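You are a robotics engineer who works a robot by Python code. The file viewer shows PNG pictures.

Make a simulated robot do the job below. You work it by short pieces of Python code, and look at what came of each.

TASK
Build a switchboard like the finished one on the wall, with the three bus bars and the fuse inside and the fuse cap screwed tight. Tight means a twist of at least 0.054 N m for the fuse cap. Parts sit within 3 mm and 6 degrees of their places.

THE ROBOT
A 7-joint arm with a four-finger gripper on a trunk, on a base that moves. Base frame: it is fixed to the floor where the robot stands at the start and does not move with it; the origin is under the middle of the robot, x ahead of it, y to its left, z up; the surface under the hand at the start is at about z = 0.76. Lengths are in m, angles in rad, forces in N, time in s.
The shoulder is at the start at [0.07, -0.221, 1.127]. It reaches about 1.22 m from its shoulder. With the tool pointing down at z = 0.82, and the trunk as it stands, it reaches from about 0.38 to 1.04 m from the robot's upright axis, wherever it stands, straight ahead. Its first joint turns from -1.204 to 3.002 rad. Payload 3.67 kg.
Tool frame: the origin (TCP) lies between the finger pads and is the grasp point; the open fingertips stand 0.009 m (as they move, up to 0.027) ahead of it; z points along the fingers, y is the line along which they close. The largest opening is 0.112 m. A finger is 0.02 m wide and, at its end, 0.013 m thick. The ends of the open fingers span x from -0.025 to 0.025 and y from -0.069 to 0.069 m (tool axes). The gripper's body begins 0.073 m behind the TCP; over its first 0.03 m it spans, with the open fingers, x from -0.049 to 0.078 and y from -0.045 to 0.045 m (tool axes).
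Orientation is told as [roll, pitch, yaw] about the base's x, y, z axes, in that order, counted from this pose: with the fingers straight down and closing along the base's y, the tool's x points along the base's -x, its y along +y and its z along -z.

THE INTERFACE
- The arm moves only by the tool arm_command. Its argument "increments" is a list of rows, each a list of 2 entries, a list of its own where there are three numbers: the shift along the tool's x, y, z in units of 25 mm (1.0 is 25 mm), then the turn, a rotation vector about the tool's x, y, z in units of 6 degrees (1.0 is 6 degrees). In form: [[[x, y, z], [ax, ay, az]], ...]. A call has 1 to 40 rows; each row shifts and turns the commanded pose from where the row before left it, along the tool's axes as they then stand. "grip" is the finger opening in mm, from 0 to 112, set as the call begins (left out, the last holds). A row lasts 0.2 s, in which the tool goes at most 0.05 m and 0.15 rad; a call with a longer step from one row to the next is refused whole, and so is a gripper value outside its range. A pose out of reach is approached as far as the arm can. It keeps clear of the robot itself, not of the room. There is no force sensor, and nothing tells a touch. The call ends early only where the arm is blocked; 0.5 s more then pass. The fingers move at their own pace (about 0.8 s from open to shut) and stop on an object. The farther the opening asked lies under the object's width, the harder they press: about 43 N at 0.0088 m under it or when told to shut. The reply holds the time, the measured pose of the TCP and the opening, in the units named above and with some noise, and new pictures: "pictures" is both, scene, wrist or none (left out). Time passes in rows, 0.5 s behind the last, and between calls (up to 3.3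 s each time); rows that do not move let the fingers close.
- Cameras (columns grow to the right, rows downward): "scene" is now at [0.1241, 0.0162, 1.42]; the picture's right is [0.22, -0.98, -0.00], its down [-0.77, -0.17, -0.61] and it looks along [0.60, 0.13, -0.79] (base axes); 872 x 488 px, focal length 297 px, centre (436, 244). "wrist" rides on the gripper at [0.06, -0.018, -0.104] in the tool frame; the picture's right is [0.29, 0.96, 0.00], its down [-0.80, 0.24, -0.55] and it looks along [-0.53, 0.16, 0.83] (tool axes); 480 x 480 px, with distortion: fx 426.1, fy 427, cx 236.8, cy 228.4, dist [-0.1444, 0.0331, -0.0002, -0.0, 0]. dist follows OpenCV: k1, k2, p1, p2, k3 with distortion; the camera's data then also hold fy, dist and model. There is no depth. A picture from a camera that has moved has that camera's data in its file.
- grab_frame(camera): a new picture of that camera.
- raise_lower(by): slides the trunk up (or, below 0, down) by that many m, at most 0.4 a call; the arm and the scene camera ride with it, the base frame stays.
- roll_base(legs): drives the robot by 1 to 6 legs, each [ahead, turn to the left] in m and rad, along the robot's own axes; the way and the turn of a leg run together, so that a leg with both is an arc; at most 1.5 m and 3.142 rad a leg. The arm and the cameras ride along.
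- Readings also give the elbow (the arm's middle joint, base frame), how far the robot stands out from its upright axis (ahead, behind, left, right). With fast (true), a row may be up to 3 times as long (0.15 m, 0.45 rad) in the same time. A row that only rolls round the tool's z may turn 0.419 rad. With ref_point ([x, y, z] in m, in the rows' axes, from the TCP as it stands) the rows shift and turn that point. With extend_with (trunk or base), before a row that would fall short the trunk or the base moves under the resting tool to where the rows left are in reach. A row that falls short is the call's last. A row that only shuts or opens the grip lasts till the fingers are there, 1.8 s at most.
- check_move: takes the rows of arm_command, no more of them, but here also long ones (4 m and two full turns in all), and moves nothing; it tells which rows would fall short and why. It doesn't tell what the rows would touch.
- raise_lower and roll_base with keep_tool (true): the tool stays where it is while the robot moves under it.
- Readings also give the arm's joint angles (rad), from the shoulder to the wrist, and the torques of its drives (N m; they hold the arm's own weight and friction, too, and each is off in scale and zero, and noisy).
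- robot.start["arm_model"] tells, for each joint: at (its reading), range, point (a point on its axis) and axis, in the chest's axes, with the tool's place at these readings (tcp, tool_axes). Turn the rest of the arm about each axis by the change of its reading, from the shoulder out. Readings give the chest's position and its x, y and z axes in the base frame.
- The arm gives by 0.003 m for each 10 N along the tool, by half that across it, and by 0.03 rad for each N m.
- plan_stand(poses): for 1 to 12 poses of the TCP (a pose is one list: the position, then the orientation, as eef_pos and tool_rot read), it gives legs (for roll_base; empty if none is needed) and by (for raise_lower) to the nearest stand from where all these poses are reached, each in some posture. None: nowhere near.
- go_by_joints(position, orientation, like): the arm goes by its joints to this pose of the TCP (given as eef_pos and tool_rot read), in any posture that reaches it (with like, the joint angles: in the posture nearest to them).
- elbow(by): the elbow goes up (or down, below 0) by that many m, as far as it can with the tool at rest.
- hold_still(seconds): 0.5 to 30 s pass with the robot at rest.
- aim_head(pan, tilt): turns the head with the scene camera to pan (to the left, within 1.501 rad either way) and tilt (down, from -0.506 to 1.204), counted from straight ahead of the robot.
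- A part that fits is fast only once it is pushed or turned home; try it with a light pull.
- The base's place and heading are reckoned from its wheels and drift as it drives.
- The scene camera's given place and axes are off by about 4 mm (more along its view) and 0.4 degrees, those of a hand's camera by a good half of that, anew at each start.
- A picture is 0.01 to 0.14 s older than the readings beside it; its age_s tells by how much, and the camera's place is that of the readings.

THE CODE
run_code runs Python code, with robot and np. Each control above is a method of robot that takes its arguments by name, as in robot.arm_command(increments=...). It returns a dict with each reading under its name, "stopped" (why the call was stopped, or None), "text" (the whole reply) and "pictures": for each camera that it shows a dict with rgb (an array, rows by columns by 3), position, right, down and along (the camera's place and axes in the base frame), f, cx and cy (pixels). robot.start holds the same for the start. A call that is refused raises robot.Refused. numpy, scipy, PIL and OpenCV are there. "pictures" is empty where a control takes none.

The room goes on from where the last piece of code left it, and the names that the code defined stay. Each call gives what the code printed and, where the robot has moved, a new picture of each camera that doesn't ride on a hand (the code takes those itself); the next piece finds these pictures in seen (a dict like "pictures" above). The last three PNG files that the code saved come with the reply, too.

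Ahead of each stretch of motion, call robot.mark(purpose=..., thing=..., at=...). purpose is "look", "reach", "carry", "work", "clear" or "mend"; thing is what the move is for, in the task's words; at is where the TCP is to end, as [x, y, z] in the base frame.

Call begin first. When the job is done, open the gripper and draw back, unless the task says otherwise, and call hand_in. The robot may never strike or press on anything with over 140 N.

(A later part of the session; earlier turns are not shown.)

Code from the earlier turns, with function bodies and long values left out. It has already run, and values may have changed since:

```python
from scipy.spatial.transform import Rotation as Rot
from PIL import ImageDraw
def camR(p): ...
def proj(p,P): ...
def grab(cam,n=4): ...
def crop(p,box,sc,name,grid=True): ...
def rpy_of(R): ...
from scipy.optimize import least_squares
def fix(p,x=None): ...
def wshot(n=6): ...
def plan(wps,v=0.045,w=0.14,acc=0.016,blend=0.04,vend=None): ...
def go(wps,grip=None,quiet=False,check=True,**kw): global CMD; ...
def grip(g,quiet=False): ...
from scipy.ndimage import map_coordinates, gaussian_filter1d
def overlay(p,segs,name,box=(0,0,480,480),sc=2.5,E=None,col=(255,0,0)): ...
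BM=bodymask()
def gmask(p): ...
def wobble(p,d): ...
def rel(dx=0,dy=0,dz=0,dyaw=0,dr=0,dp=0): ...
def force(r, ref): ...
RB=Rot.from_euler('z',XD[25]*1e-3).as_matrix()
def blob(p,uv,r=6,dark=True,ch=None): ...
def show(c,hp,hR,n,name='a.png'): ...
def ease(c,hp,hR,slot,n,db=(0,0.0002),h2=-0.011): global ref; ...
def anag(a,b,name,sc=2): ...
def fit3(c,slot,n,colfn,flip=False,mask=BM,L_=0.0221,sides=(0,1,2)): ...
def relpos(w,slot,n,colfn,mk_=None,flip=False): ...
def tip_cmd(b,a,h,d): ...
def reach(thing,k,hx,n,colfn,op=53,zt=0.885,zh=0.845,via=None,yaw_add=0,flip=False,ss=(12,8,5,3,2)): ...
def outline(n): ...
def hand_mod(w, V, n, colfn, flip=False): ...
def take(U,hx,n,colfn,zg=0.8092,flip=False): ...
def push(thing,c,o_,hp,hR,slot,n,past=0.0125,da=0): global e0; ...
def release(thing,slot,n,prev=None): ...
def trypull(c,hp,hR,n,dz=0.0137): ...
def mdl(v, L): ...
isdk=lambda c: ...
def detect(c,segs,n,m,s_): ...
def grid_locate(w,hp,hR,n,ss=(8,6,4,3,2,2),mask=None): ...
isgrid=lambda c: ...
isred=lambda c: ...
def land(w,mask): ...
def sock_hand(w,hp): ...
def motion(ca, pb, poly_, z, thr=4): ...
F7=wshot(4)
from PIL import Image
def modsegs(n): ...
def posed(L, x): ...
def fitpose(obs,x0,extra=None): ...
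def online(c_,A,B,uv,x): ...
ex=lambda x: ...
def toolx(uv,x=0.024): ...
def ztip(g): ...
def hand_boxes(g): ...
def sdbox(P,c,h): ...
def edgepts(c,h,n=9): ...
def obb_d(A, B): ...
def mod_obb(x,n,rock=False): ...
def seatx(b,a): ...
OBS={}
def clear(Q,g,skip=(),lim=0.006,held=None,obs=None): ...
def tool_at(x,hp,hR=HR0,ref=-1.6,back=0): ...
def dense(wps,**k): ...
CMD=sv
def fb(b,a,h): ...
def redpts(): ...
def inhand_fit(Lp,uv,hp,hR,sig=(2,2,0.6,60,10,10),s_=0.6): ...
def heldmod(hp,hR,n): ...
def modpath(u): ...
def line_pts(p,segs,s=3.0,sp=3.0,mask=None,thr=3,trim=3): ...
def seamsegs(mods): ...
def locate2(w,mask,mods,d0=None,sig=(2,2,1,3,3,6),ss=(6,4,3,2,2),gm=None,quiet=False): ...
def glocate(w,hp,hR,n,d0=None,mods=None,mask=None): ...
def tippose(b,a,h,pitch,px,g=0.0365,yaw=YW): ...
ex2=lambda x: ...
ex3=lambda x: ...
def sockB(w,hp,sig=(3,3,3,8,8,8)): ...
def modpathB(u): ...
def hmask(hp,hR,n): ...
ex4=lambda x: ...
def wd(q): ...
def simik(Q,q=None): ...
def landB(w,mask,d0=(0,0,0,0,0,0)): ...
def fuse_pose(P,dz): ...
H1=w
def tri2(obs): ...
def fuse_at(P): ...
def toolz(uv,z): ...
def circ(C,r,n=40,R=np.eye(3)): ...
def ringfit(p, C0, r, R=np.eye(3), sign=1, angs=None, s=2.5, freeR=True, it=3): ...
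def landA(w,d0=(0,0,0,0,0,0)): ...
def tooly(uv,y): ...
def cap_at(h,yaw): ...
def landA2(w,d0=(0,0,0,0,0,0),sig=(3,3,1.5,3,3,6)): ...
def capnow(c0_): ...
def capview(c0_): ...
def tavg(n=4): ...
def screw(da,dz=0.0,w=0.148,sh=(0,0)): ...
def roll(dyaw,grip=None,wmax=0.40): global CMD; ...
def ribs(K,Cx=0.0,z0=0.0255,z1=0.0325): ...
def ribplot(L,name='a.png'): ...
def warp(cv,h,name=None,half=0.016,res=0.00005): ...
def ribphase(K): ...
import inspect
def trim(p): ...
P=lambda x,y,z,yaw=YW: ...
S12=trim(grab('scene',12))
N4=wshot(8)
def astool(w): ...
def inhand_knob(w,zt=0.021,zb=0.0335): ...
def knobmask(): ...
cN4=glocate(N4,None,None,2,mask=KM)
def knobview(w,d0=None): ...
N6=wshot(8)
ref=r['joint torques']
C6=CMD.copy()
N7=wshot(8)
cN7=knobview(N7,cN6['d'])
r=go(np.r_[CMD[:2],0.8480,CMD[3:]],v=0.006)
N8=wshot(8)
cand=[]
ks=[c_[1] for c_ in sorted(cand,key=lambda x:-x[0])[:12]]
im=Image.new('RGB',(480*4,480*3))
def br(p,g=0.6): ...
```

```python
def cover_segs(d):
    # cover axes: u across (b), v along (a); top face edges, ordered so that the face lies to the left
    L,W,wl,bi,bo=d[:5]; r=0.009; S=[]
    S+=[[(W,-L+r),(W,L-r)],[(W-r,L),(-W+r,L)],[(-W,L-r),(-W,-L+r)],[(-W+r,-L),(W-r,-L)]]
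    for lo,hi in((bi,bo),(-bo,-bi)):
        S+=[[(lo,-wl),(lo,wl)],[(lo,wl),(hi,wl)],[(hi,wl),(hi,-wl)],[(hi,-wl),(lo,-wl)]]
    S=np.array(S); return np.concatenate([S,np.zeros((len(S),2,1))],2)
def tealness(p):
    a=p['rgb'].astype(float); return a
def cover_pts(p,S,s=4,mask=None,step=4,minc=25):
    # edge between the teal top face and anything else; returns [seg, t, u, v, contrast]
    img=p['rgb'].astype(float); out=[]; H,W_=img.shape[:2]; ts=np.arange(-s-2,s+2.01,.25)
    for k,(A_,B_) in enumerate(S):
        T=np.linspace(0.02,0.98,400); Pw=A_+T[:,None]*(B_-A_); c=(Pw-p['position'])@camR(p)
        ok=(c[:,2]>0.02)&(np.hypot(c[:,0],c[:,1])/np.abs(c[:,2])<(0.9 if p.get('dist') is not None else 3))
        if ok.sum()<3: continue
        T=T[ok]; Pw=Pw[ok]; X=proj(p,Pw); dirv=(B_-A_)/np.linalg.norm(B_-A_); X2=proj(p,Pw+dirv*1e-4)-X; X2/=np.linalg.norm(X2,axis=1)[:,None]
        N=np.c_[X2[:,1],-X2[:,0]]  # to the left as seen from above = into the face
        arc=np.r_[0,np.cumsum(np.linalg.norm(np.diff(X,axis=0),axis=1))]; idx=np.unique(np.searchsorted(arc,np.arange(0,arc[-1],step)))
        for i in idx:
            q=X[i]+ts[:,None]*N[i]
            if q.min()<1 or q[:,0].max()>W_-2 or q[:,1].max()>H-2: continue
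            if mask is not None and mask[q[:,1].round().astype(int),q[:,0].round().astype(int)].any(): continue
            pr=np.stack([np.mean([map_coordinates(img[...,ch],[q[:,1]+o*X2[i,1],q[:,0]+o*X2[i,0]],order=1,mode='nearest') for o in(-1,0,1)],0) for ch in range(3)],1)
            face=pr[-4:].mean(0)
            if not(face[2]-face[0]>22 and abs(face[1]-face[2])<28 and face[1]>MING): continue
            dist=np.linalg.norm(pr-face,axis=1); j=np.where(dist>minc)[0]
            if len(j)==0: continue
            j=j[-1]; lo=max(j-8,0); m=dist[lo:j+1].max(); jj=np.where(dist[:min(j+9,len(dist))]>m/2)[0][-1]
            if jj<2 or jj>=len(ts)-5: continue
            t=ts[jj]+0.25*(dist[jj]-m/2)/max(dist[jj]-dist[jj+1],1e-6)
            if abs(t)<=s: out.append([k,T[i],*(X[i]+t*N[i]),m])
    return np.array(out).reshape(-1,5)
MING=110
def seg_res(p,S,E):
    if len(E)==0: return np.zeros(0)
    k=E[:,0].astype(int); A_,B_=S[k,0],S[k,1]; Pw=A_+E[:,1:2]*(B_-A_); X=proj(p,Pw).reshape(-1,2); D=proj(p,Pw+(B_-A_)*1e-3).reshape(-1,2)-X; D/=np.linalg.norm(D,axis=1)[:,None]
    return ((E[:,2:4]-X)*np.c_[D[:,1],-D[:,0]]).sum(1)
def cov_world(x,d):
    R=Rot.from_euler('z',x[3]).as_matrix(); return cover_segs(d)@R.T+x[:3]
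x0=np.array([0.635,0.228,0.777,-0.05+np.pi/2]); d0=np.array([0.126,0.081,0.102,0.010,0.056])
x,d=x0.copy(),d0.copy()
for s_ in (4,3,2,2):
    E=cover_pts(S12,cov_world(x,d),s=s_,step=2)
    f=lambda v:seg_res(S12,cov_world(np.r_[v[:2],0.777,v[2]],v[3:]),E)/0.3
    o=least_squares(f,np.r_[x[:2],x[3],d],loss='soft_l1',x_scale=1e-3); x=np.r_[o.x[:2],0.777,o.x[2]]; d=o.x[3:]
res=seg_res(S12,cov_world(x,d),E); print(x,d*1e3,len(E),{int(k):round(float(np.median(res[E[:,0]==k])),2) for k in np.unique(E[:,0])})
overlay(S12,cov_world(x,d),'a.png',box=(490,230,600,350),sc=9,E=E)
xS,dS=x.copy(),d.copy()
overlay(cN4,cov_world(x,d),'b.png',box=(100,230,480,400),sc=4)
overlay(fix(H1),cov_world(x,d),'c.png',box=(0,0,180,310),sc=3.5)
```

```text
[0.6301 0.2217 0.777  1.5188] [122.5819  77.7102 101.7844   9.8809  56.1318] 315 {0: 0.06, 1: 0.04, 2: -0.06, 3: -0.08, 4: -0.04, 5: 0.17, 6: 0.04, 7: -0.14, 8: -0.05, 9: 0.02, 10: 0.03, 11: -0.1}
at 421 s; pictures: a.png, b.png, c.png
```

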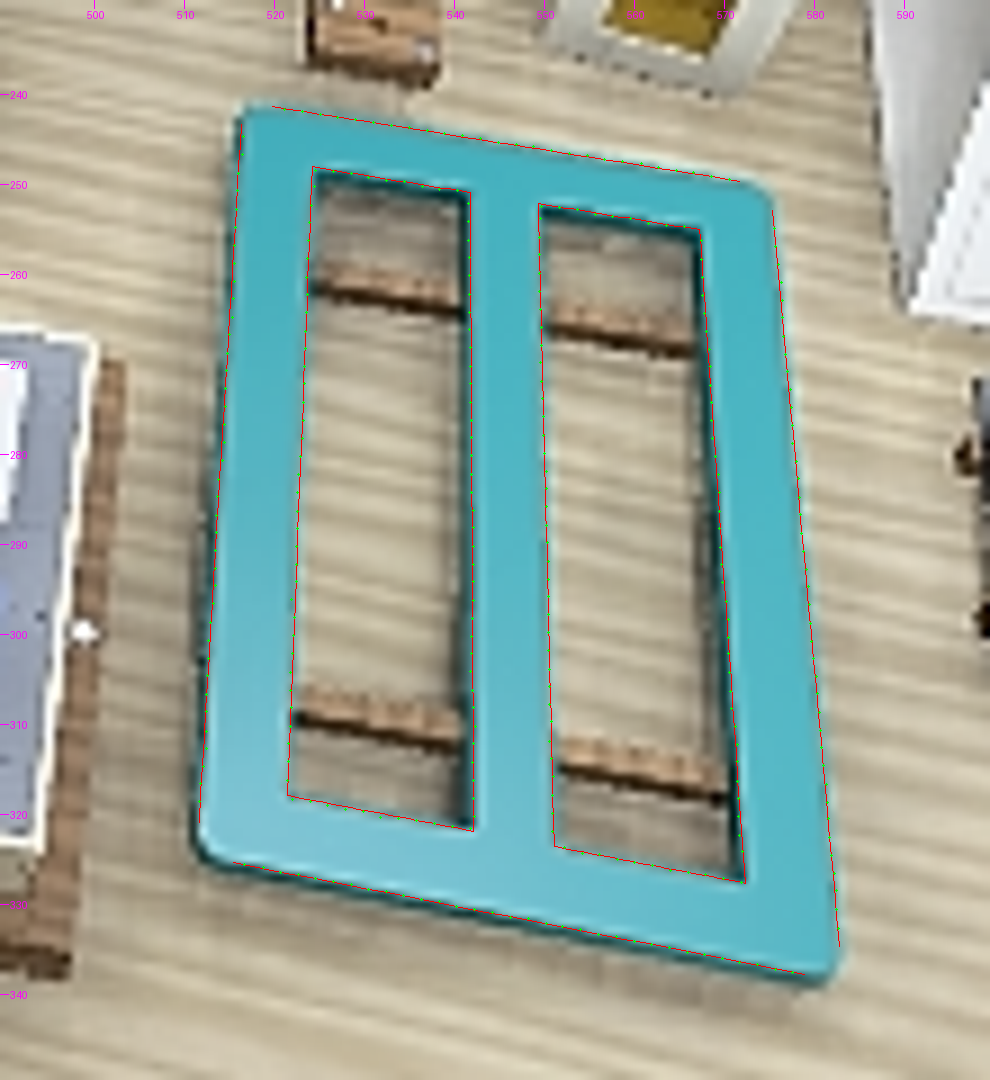

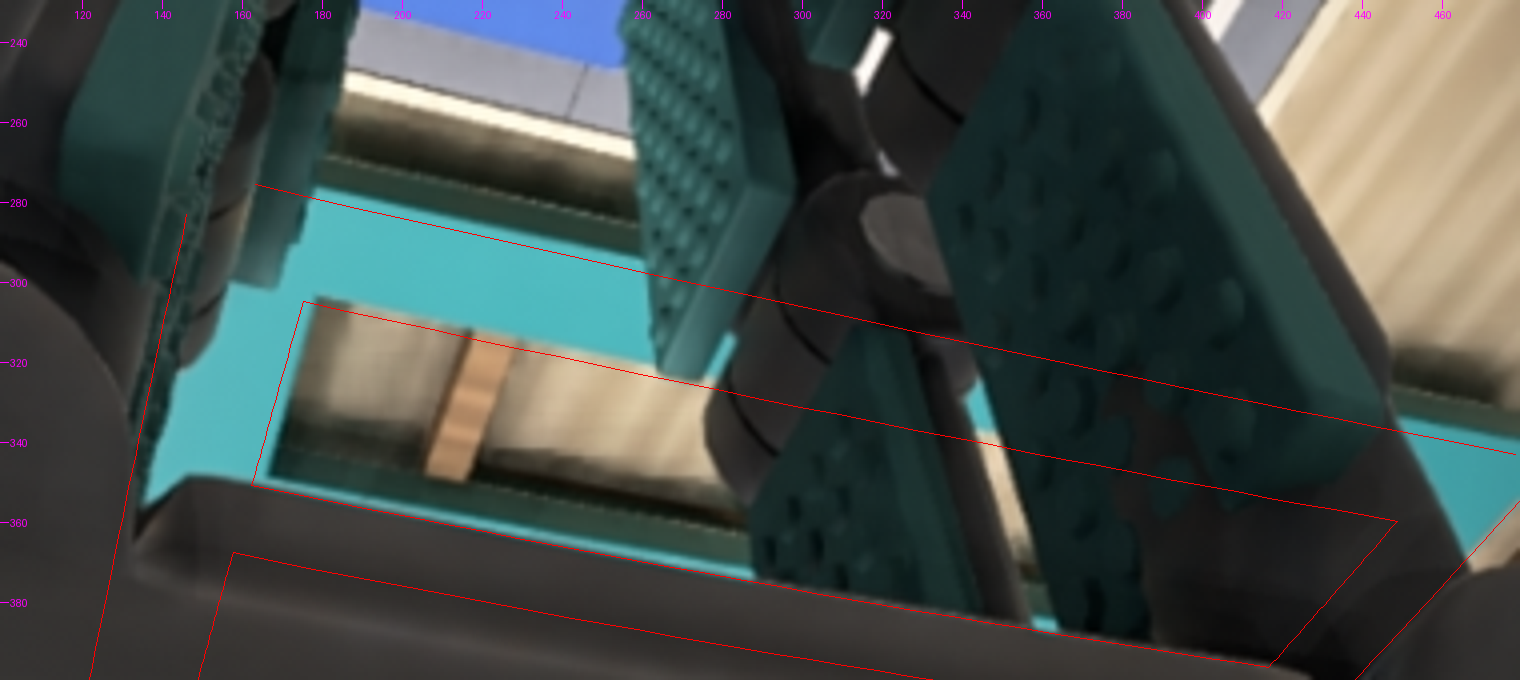

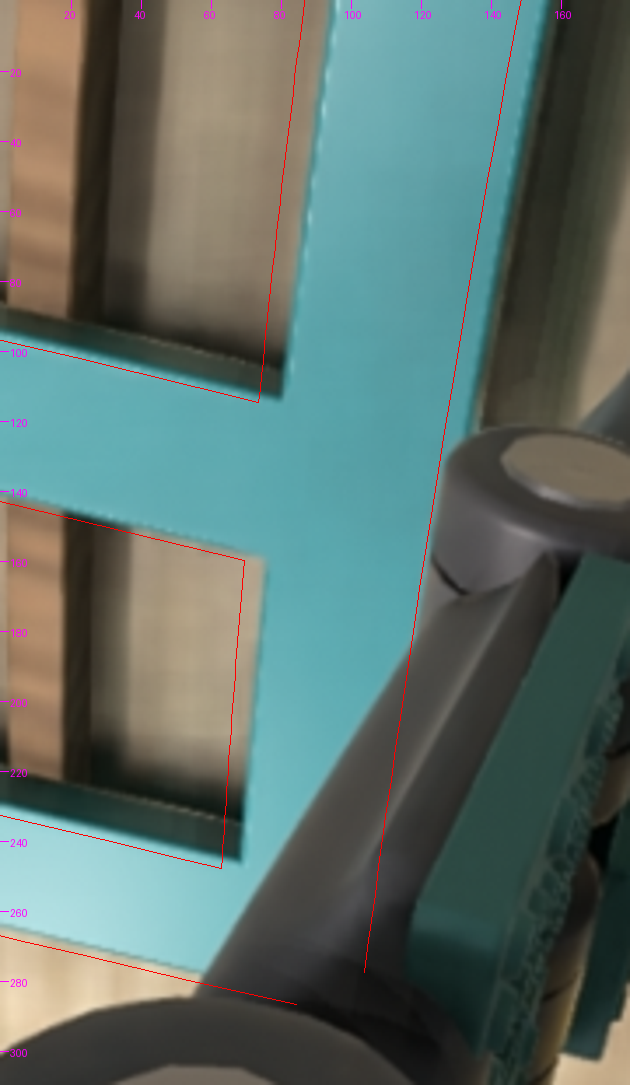

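```python
names=['N4','H1','H3','F7','G14','Wt_','G8','G9','G12','Wu']
PW=[cN4 if k=='N4' else fix(globals()[k]) for k in names]
SG=np.array([1.2,1.2,1.0,2,2,3.])
x=np.array([0.6328,0.2230,0.777,1.5188]); d=dS.copy(); Wb=np.zeros((len(PW),6))
for s_ in (7,4,2.5,2):
    Es=[cover_pts(wobble(p,w_),cov_world(x,d),s=s_,step=4,mask=BM) for p,w_ in zip(PW,Wb)]
    def f(v):
        S=cov_world(v[:4],v[4:9]); w=v[9:].reshape(-1,6)
        return np.concatenate([seg_res(wobble(p,w_),S,E_)/0.8 for p,w_,E_ in zip(PW,w,Es)]+[(w/SG).ravel()*2,[(v[7]+v[8]-0.066)/0.0001]])
    o=least_squares(f,np.r_[x,d,Wb.ravel()],loss='soft_l1',x_scale=np.r_[[1e-3]*9,np.ones(Wb.size)]); x,d,Wb=o.x[:4],o.x[4:9],o.x[9:].reshape(-1,6)
    print(s_,x,(d*1e3).round(2),[len(e) for e in Es])
print(Wb.round(1)); XC,DC=x.copy(),d.copy(); PWc=[wobble(p,w_) for p,w_ in zip(PW,Wb)]
for k,c,E_ in zip(names,PWc,Es):
    res=seg_res(c,cov_world(x,d),E_); print(k,{int(j):round(float(np.median(res[E_[:,0]==j])),1) for j in np.unique(E_[:,0])})
S=cov_world(x,d)
overlay(br(PWc[1]),np.r_[S,S-[0,0,0.008]],'a.png',box=(0,60,140,290),sc=5)
overlay(br(PWc[3]),np.r_[S,S-[0,0,0.008]],'b.png',box=(10,170,350,390),sc=4.5)
```

```text
7 [0.6325 0.2226 0.7763 1.5169] [122.22  77.68 102.04   9.93  56.04] [64, 154, 150, 137, 115, 109, 94, 66, 55, 84]
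4 [0.6326 0.2227 0.7765 1.5172] [122.46  77.64 102.27   9.93  56.02] [66, 156, 152, 140, 115, 124, 95, 72, 66, 84]
2.5 [0.6325 0.2224 0.7761 1.5171] [122.28  77.73 101.98   9.93  56.04] [66, 144, 153, 142, 115, 126, 96, 76, 70, 85]
2 [0.6325 0.2223 0.776  1.5171] [122.27  77.74 101.95   9.92  56.05] [65, 143, 154, 141, 116, 126, 96, 78, 66, 85]
[[ 0.2 -0.1  0.5 -0.4 -2.  -3.2]
 [ 0.3  0.8  1.1 -0.3 -0.   1.4]
 [-0.3 -0.7  0.4  0.3  0.3  0.5]
 [ 0.1  0.5  0.3 -0.2 -0.2 -0.4]
 [ 0.   0.3  0.1 -0.  -0.2 -0.4]
 [-0.3 -0.2 -0.2 -0.2  0.7  0.1]
 [ 0.   0.3 -1.3  0.9  0.1 -0.1]
 [ 0.   0.4 -0.6  0.7  0.  -0.2]
 [-0.  -1.3 -4.4 -0.8  0.   0.3]
 [-0.  -0.7  0.  -0.4  0.2  0.2]]
N4 {0: 0.1, 1: 1.9, 3: 0.2, 5: 0.1, 6: 0.1}
H1 {2: 0.8, 3: -0.1, 4: 0.1, 7: -0.1, 8: 0.3, 10: 0.0, 11: 0.0}
H3 {3: 0.1, 4: -0.0, 7: 0.1, 8: 0.7, 10: 0.5, 11: 0.7}
F7 {0: 0.0, 1: -0.0, 4: -0.1, 6: -0.1}
G14 {0: 0.0, 4: -0.0, 6: 0.0}
Wt_ {0: 0.0, 1: -0.2, 4: -0.1, 5: -0.3, 6: 0.1, 7: 0.6}
G8 {0: -0.1, 4: 0.1, 6: -0.1}
G9 {0: -0.1, 6: -0.1}
G12 {0: -0.1, 6: -0.0}
Wu {0: -0.0, 1: -0.3, 5: -0.3, 6: 0.1}
at 421 s; pictures: a.png, b.png
```

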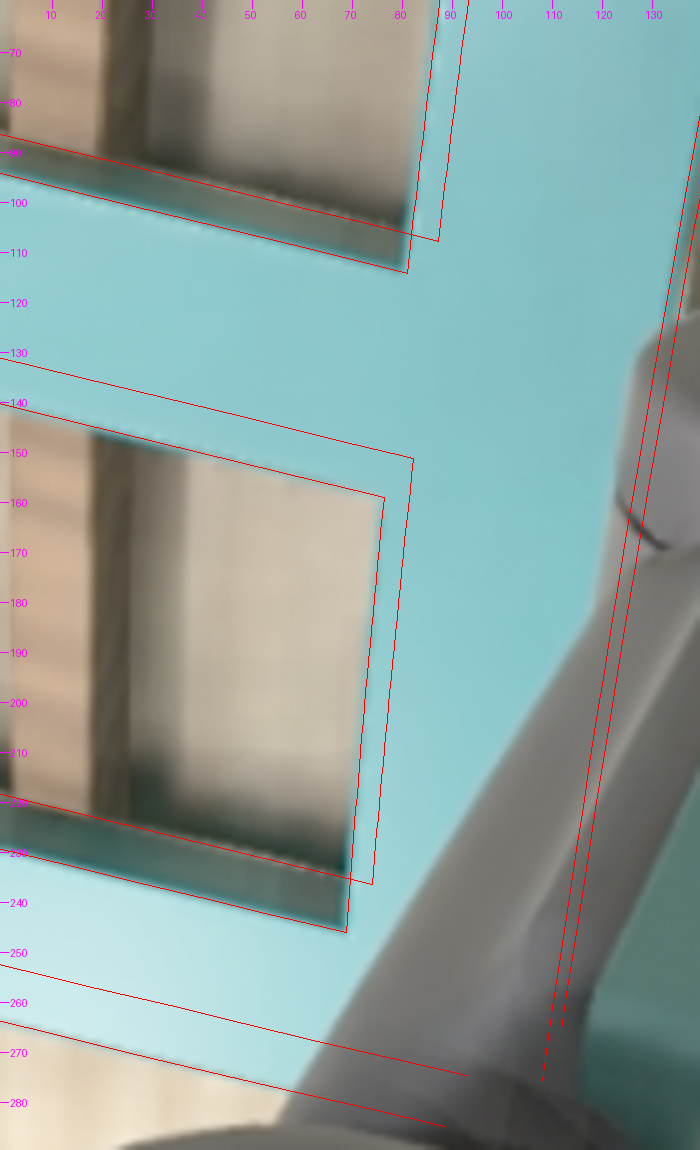

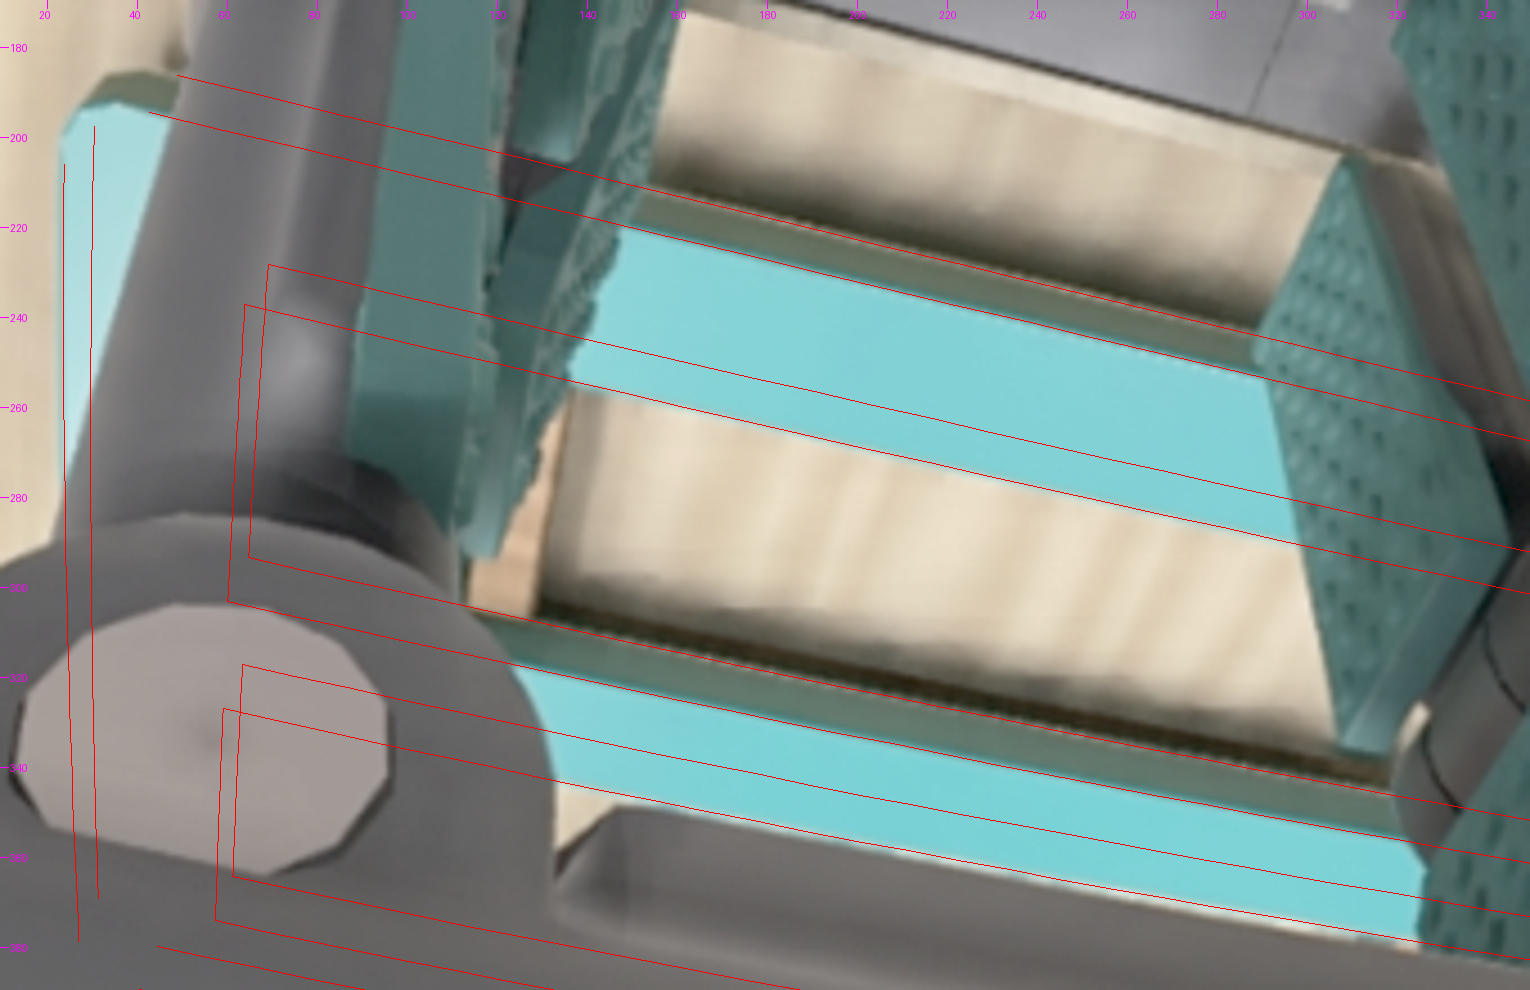

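```python
CY=XC[3]-np.pi/2; RC=Rot.from_euler('z',CY).as_matrix(); A0=0.01125
OBS['knob']=[(RB,fb(-33,-33.75,17.7),np.array([0.014,0.014,0.0065]))]
GP=XC[:3]+RC@np.array([-A0,0,0]); print(GP,CY)
wps=[P(CMD[0],CMD[1],0.876),P(GP[0]-0.002,GP[1]+0.02,0.862,CY-0.1),P(GP[0]-0.002,GP[1]-0.0005,0.822,CY)]
Q=plan(wps,blend=[0.012,0.03]); print(len(Q))
print(clear(dense(Q)[5:],0.036,lim=0.02,skip=('shaft',)))
J=simik(Q); print(np.c_[J[:,:9],[wd(q) for q in Q]].round(2)[[0,len(Q)//2,-1]]); print(Q.round(3))
print([j['range'] for j in robot.start['arm_model']['joints']] if 'joints' in robot.start['arm_model'] else robot.start['arm_model'].keys())
```

```text
[0.6213 0.2229 0.776 ] -0.05367163860099011
18
{'knob': (np.float64(7.9), ('f', 1, 1), 0), 'sw0': (np.float64(19.2), ('f', 1, 1), 0), 'cover': (np.float64(15.1), ('f', -1, -1), 48)}
[[ 1.95  0.36  1.08  2.35  1.59  1.08  0.32  0.    0.    0.46]
 [ 1.99  0.62  1.03  2.36  1.62  1.14 -0.74  0.    0.    0.45]
 [ 1.96  0.84  0.92  2.31  1.53  1.14 -1.75  0.    0.    0.47]]
[[ 0.542  0.432  0.848  0.     0.    -1.633]
 [ 0.542  0.432  0.856  0.     0.    -1.633]
 [ 0.543  0.431  0.871  0.     0.    -1.628]
 [ 0.545  0.426  0.876  0.     0.    -1.587]
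 [ 0.549  0.415  0.875  0.     0.    -1.502]
 [ 0.556  0.399  0.874  0.     0.    -1.374]
 [ 0.563  0.381  0.872  0.     0.    -1.239]
 [ 0.57   0.364  0.871  0.     0.    -1.103]
 [ 0.577  0.347  0.87   0.     0.    -0.968]
 [ 0.584  0.33   0.868  0.     0.    -0.833]
 [ 0.591  0.312  0.867  0.     0.    -0.697]
 [ 0.598  0.295  0.866  0.     0.    -0.562]
 [ 0.605  0.278  0.865  0.     0.    -0.427]
 [ 0.612  0.261  0.863  0.     0.    -0.293]
 [ 0.617  0.246  0.859  0.     0.    -0.183]
 [ 0.619  0.233  0.841  0.     0.    -0.104]
 [ 0.619  0.225  0.827  0.     0.    -0.066]
 [ 0.619  0.222  0.822  0.     0.    -0.054]]
dict_keys(['at', 'range', 'point', 'axis', 'slides', 'tcp', 'tool_axes'])
at 421 s; pictures: none, as the robot has not moved
```

```python
robot.mark(purpose='clear',thing='regulator knob',at=[0.543,0.432,0.876])
r=grip(36)
N9=wshot(6)
robot.mark(purpose='reach',thing='cover plate',at=[0.621,0.223,0.802])
r=go(wps,blend=[0.012,0.03])
N10=wshot(8); S13=trim(grab('scene',8))
def cov_locate(w,x,d=None,ss=(7,4,2.5,2),mask=None,free=(0,1,2,5),quiet=False,prior=None):
    # pose of the cover (centre of the top face, rotation) from one picture
    d=DC if d is None else d; v=np.array(x,float); free=list(free)
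    def W(v): return cover_segs(d)@Rot.from_euler('xyz',v[3:]).as_matrix().T+v[:3]
    v0=v.copy()
    for s_ in ss:
        E=cover_pts(w,W(v),s=s_,step=3,mask=BM if mask is None else mask)
        def f(u):
            t=v.copy(); t[free]=u; return np.r_[seg_res(w,W(t),E)/0.6,(t-v0)/(np.array([5,5,5,30,30,30])*1e-3 if prior is None else prior)]
        v[free]=least_squares(f,v[free],loss='soft_l1',x_scale=1e-3).x
    res=seg_res(w,W(v),E)
    if not quiet: print('cover',v.round(4),{int(j):(int((E[:,0]==j).sum()),round(float(np.median(res[E[:,0]==j])),1)) for j in np.unique(E[:,0])})
    return v,W(v),E
v10,S_10,E10=cov_locate(N10,np.r_[XC[:3],0,0,XC[3]])
overlay(N10,S_10,'a.png',E=E10)
crop(N9,(130,40,370,260),4,'b.png')
crop(S13,(380,235,520,345),8,'c.png')
```

```text
t 421.8 stop None pose [ 0.5443  0.431   0.8526 -0.002   0.003  -1.6356] err mm/mrad [ 2.  -0.8  4.6 -2.   3.  -2.6] open 0.036 
   q [1.957, 0.367, 1.087, 2.344, 1.611, 1.082, 0.307] tq [35.7, 1.61, 9.04, -1.91, -0.11, 0.03, 0.39] elb [0.6136, 0.0074, 1.2988] chest z 1.1272
t 425.6 stop None pose [ 0.62    0.2209  0.8265 -0.0019 -0.0024 -0.0592] err mm/mrad [ 0.7 -1.5  4.5 -1.9 -2.4 -5.5] open 0.036 
   q [1.953, 0.843, 0.935, 2.313, 1.524, 1.15, -1.745] tq [33.26, -6.43, 9.75, -0.47, -0.05, 0.13, 0.44] elb [0.4831, -0.1946, 1.246] chest z 1.128
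cover [0.6311 0.2209 0.777  0.     0.     1.5181] {0: (40, -0.2), 2: (94, 0.0), 4: (118, 0.2), 6: (68, -0.2), 7: (27, -0.0), 8: (62, 0.7), 10: (113, 0.8), 11: (8, 0.1)}
at 426 s; pictures: scene, a.png, b.png, c.png
```

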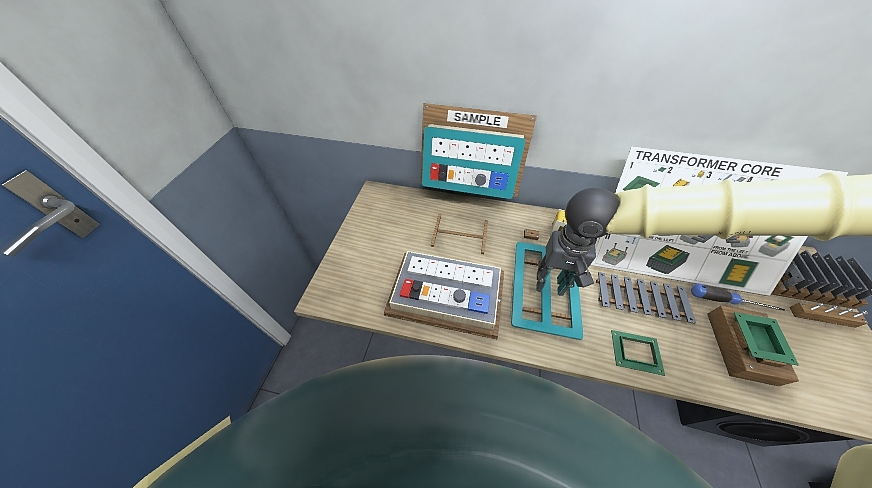

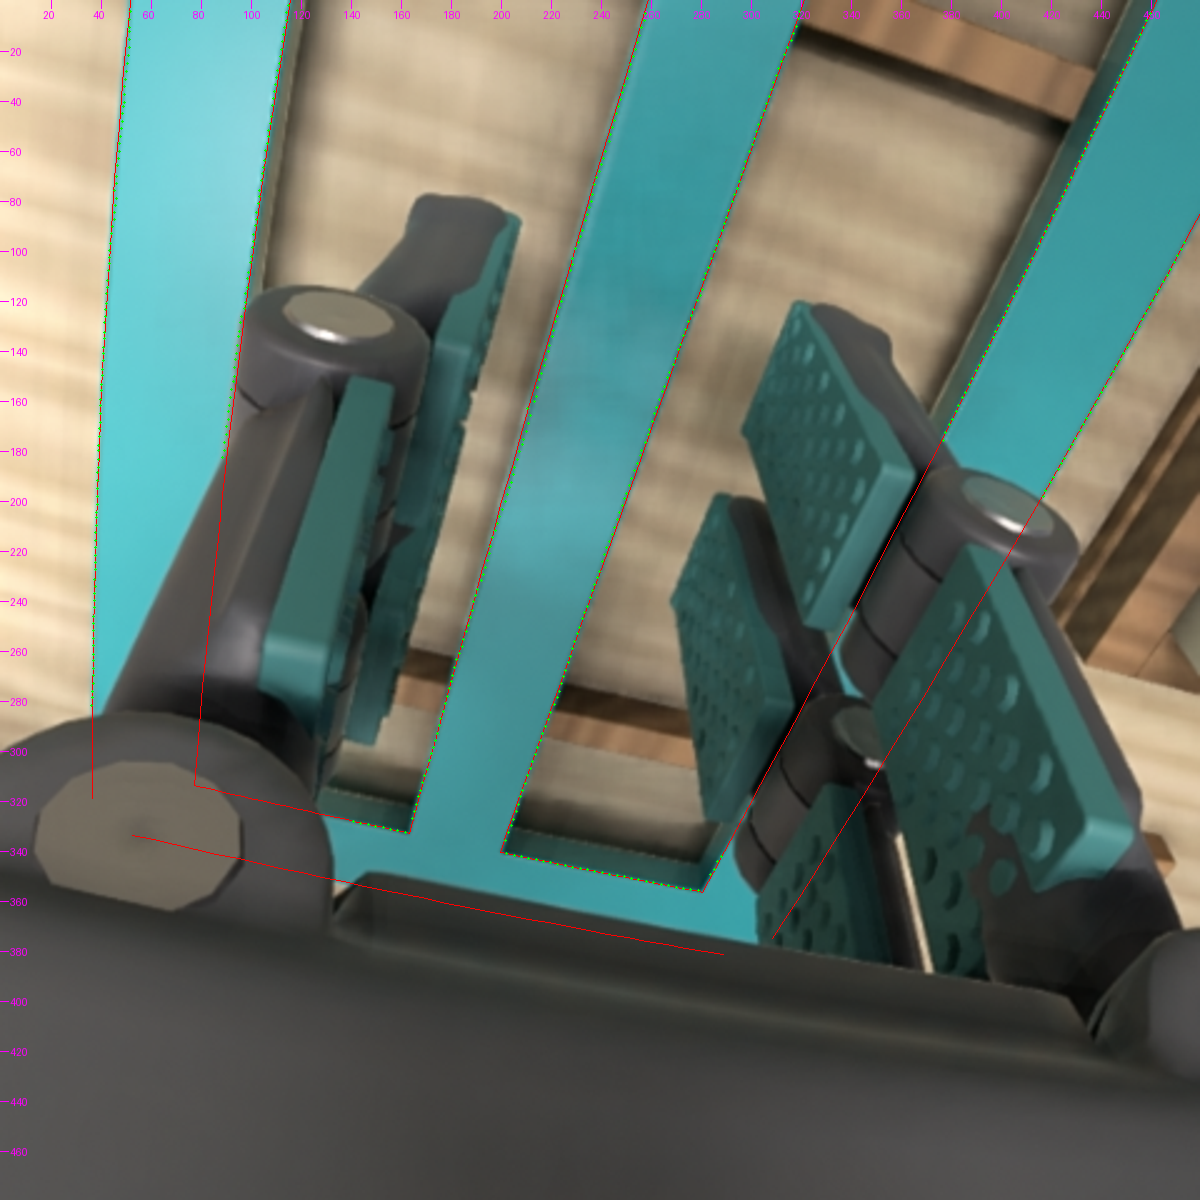

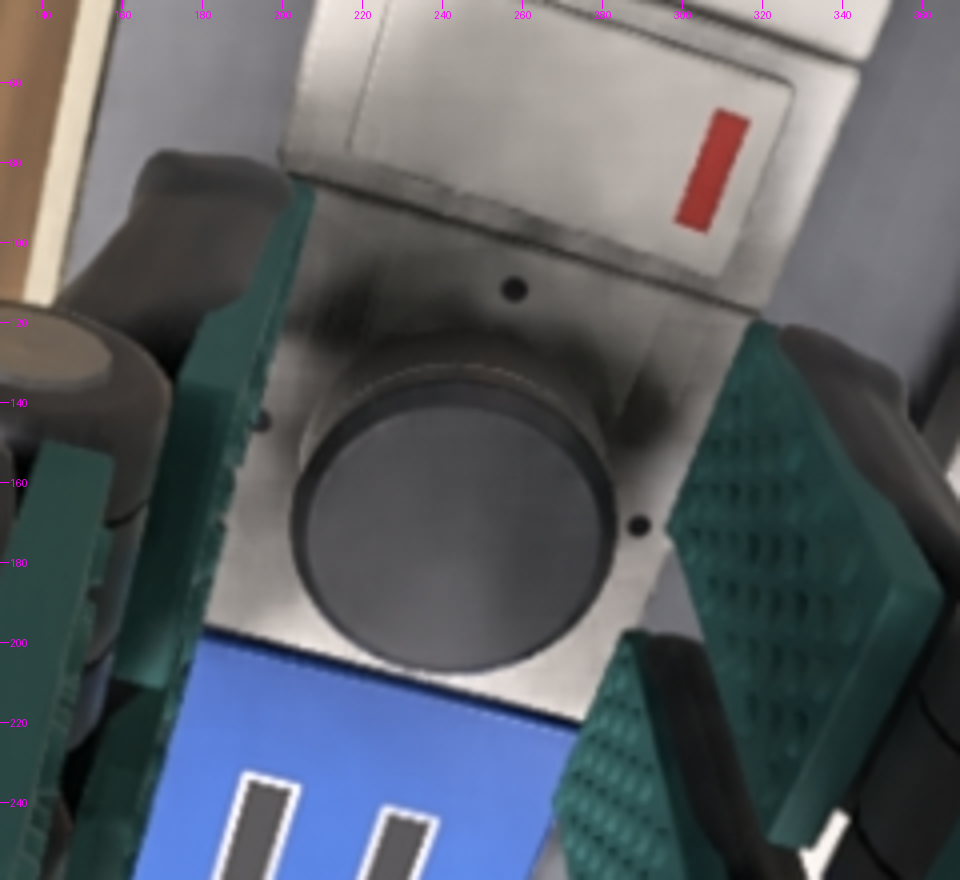

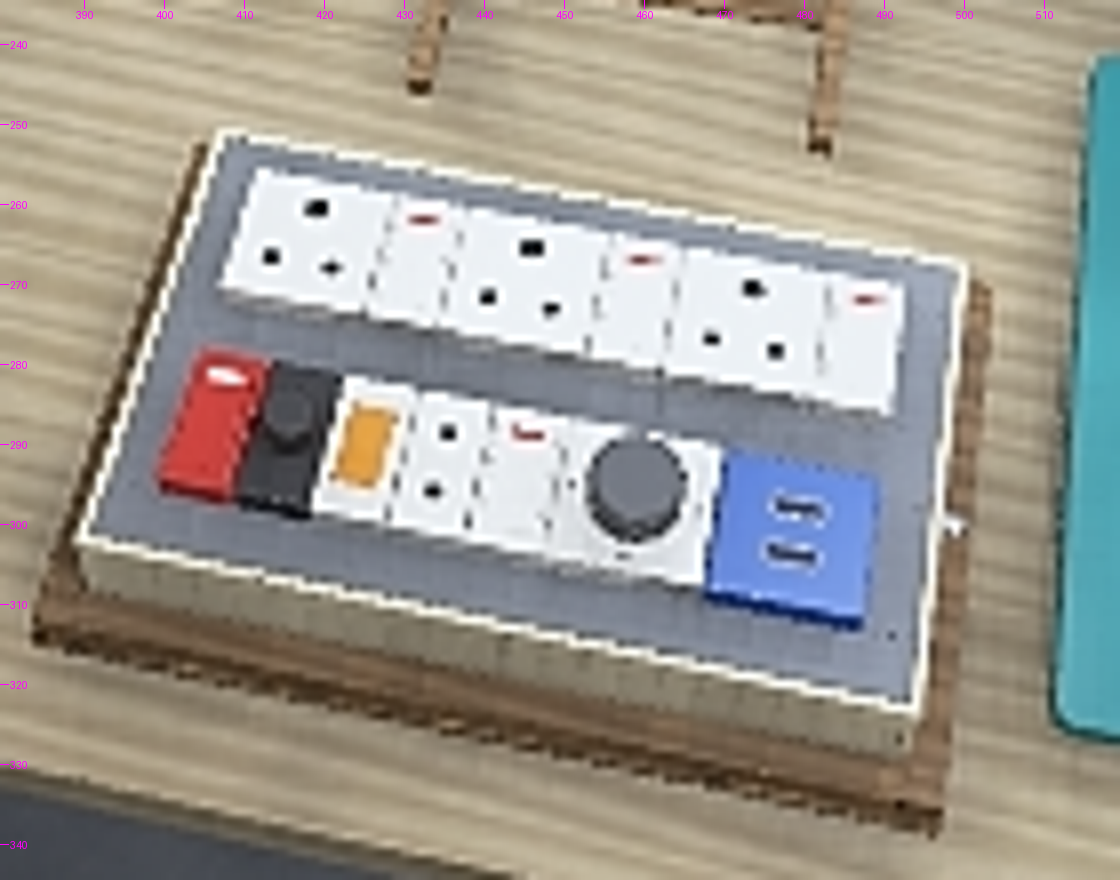

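```python
def intool(w,v):
    R=Rot.from_euler('xyz',v[3:]).as_matrix(); p=w['R'].T@(v[:3]-w['t']); Rr=w['R'].T@R
    return p,Rr
def show(w,v):
    p,Rr=intool(w,v); n=Rr[:,2]; ax=Rr[:,1]
    zc=p[2]+(n[0]*p[0]+n[1]*p[1])/n[2]
    print('centre in tool',(p*1e3).round(2),'top under TCP',round(zc*1e3,2),'normal',(n[:2]*1e3).round(1),'long axis',(ax*1e3).round(1))
show(N10,v10)
v6,S_,E_=cov_locate(N10,v10,ss=(2.5,2,2),free=range(6)); show(N10,v6)
# free the sizes, with the row pitch fixed
def W(v,d): return cover_segs(d)@Rot.from_euler('xyz',v[3:]).as_matrix().T+v[:3]
f=lambda u:np.r_[seg_res(N10,W(u[:6],np.r_[DC[0],u[6],DC[2],u[7],0.066-u[7]]),E_)/0.5,u[3:5]/0.01]
o=least_squares(f,np.r_[v6,DC[1],DC[3]],loss='soft_l1',x_scale=1e-3); print(o.x*1e3); show(N10,o.x[:6])
crop(N10,(200,0,340,120),8,'a.png')
```

```text
centre in tool [-10.92   0.75  49.57] top under TCP 49.55 normal [-2.4 -1.9] long axis [1000.    -6.5   -2.4]
cover [ 0.6307  0.2209  0.777  -0.0026 -0.0002  1.5178] {0: (40, -0.2), 2: (94, 0.2), 4: (118, 0.3), 6: (69, -0.1), 7: (27, -0.0), 8: (61, 0.8), 10: (113, 0.7), 11: (8, 0.2)}
centre in tool [-10.59   0.76  49.55] top under TCP 49.56 normal [ 0.2 -2.1] long axis [1000.    -6.2    0.2]
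[ 630.3028  220.9843  776.955    -6.7051    0.2412 1517.5226   77.7192    9.7462]
centre in tool [-10.16   0.79  49.58] top under TCP 49.62 normal [ 4.3 -1.7] long axis [1000.    -5.9    4.3]
at 426 s; pictures: a.png
```

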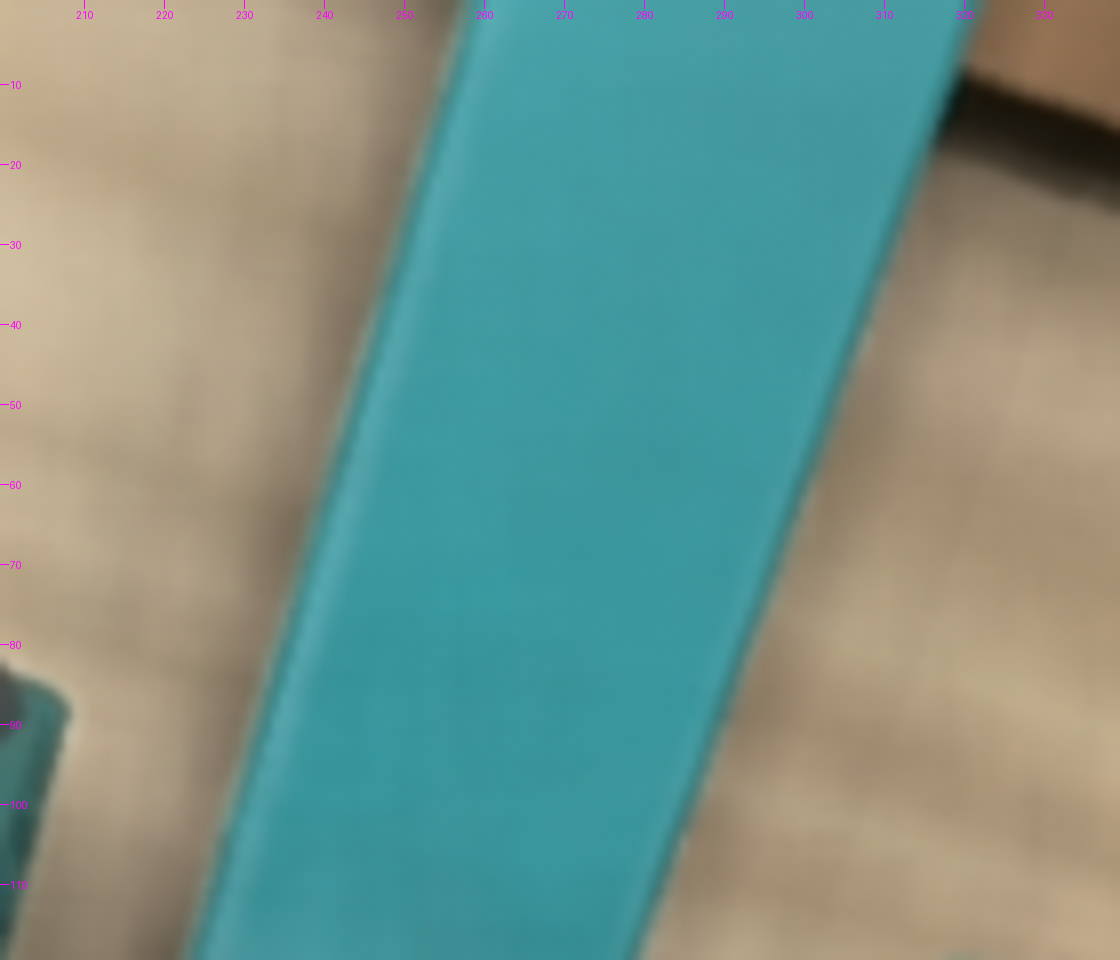

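```python
DC[3]=0.0098; DC[4]=0.0562
r=go(rel(-0.0004,0.0008,-0.0240,0.006),v=0.014)
N11=wshot(8); v11,S_,E_=cov_locate(N11,v10); show(N11,v11); overlay(N11,S_,'a.png',E=E_)
```

```text
t 426.5 stop None pose [ 0.6198  0.2231  0.802  -0.0009 -0.005  -0.0512] err mm/mrad [ 0.9 -0.2  4.  -0.9 -5.  -3.6] open 0.036 
   q [1.92, 0.829, 0.913, 2.304, 1.478, 1.124, -1.733] tq [33.91, -4.77, 9.79, 0.37, -0.11, 0.03, 0.4] elb [0.4934, -0.1901, 1.2357] chest z 1.128
cover [0.6306 0.2225 0.7758 0.     0.     1.5175] {0: (31, -0.4), 2: (96, -0.1), 4: (125, -0.1), 6: (54, -0.6), 8: (77, 0.1), 10: (115, 0.3)}
centre in tool [-10.73   0.    26.21] top under TCP 26.16 normal [-5.  -0.9] long axis [1000.     2.1   -5. ]
at 427 s; pictures: scene, a.png
```

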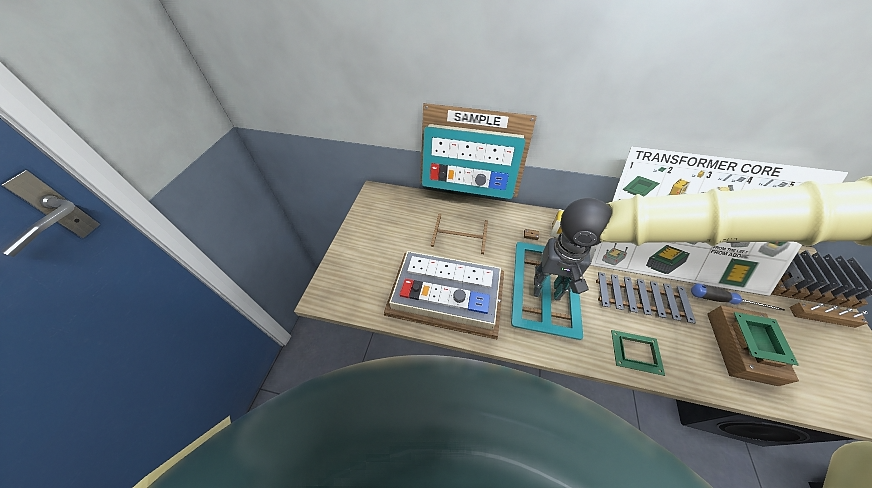

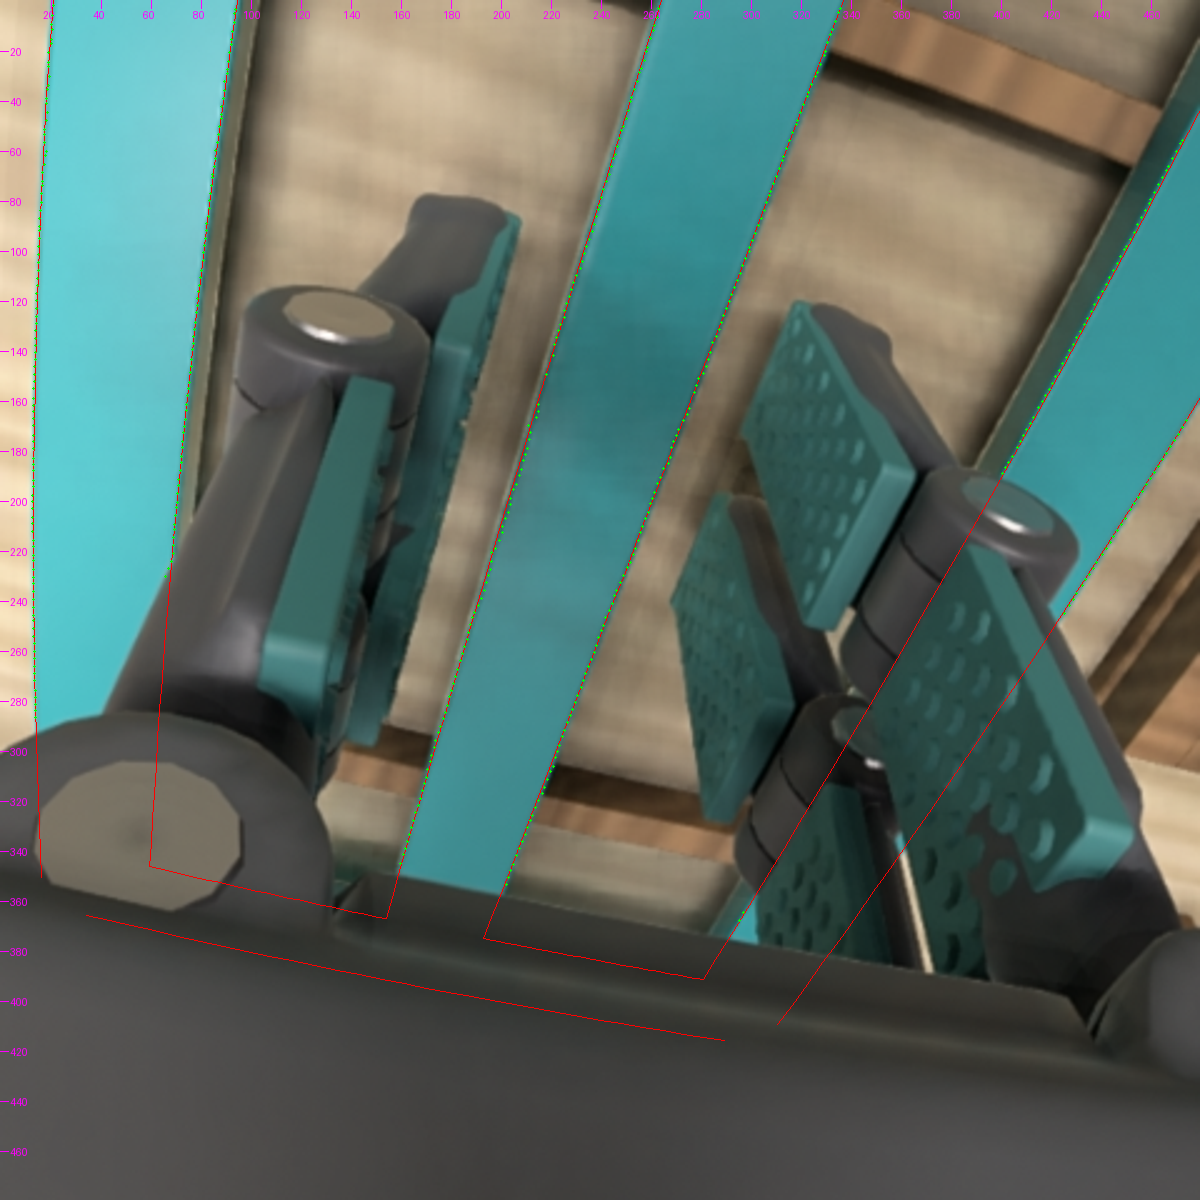

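```python
r=go(rel(0,0,-0.0007,-0.001),v=0.004)
r=grip(13)
N12=wshot(10); v12,S_,E_=cov_locate(N12,v11,mask=BM|gmask(N12)&False); show(N12,v12); overlay(N12,S_,'a.png',E=E_)
ref0=r['joint torques']
```

```text
t 427.0 stop None pose [ 0.6196  0.2217  0.8006 -0.0015 -0.0041 -0.0538] err mm/mrad [ 0.7 -1.6  3.3 -1.5 -4.1 -5.1] open 0.036 
   q [1.92, 0.829, 0.913, 2.304, 1.477, 1.122, -1.733] tq [33.59, -5.5, 9.86, -0.06, -0.12, 0.02, 0.35] elb [0.4872, -0.1911, 1.234] chest z 1.128
t 427.9 stop None pose [ 0.6196  0.2219  0.8008  0.0001 -0.0035 -0.0535] err mm/mrad [ 0.8 -1.4  3.5  0.1 -3.5 -4.9] open 0.0204 
   q [1.92, 0.829, 0.913, 2.302, 1.478, 1.121, -1.735] tq [34.27, -4.71, 10.14, -0.4, 0.05, 0.04, 0.36] elb [0.4901, -0.1902, 1.2364] chest z 1.128
cover [0.6299 0.2212 0.7759 0.     0.     1.5152] {0: (41, -0.3), 2: (97, -0.1), 4: (86, 0.0), 6: (55, -0.5), 8: (94, 0.1), 10: (51, 0.5)}
centre in tool [-10.19  -0.08  24.97] top under TCP 24.94 normal [-3.5  0.1] long axis [1000.     2.1   -3.5]
at 428 s; pictures: scene, a.png
```

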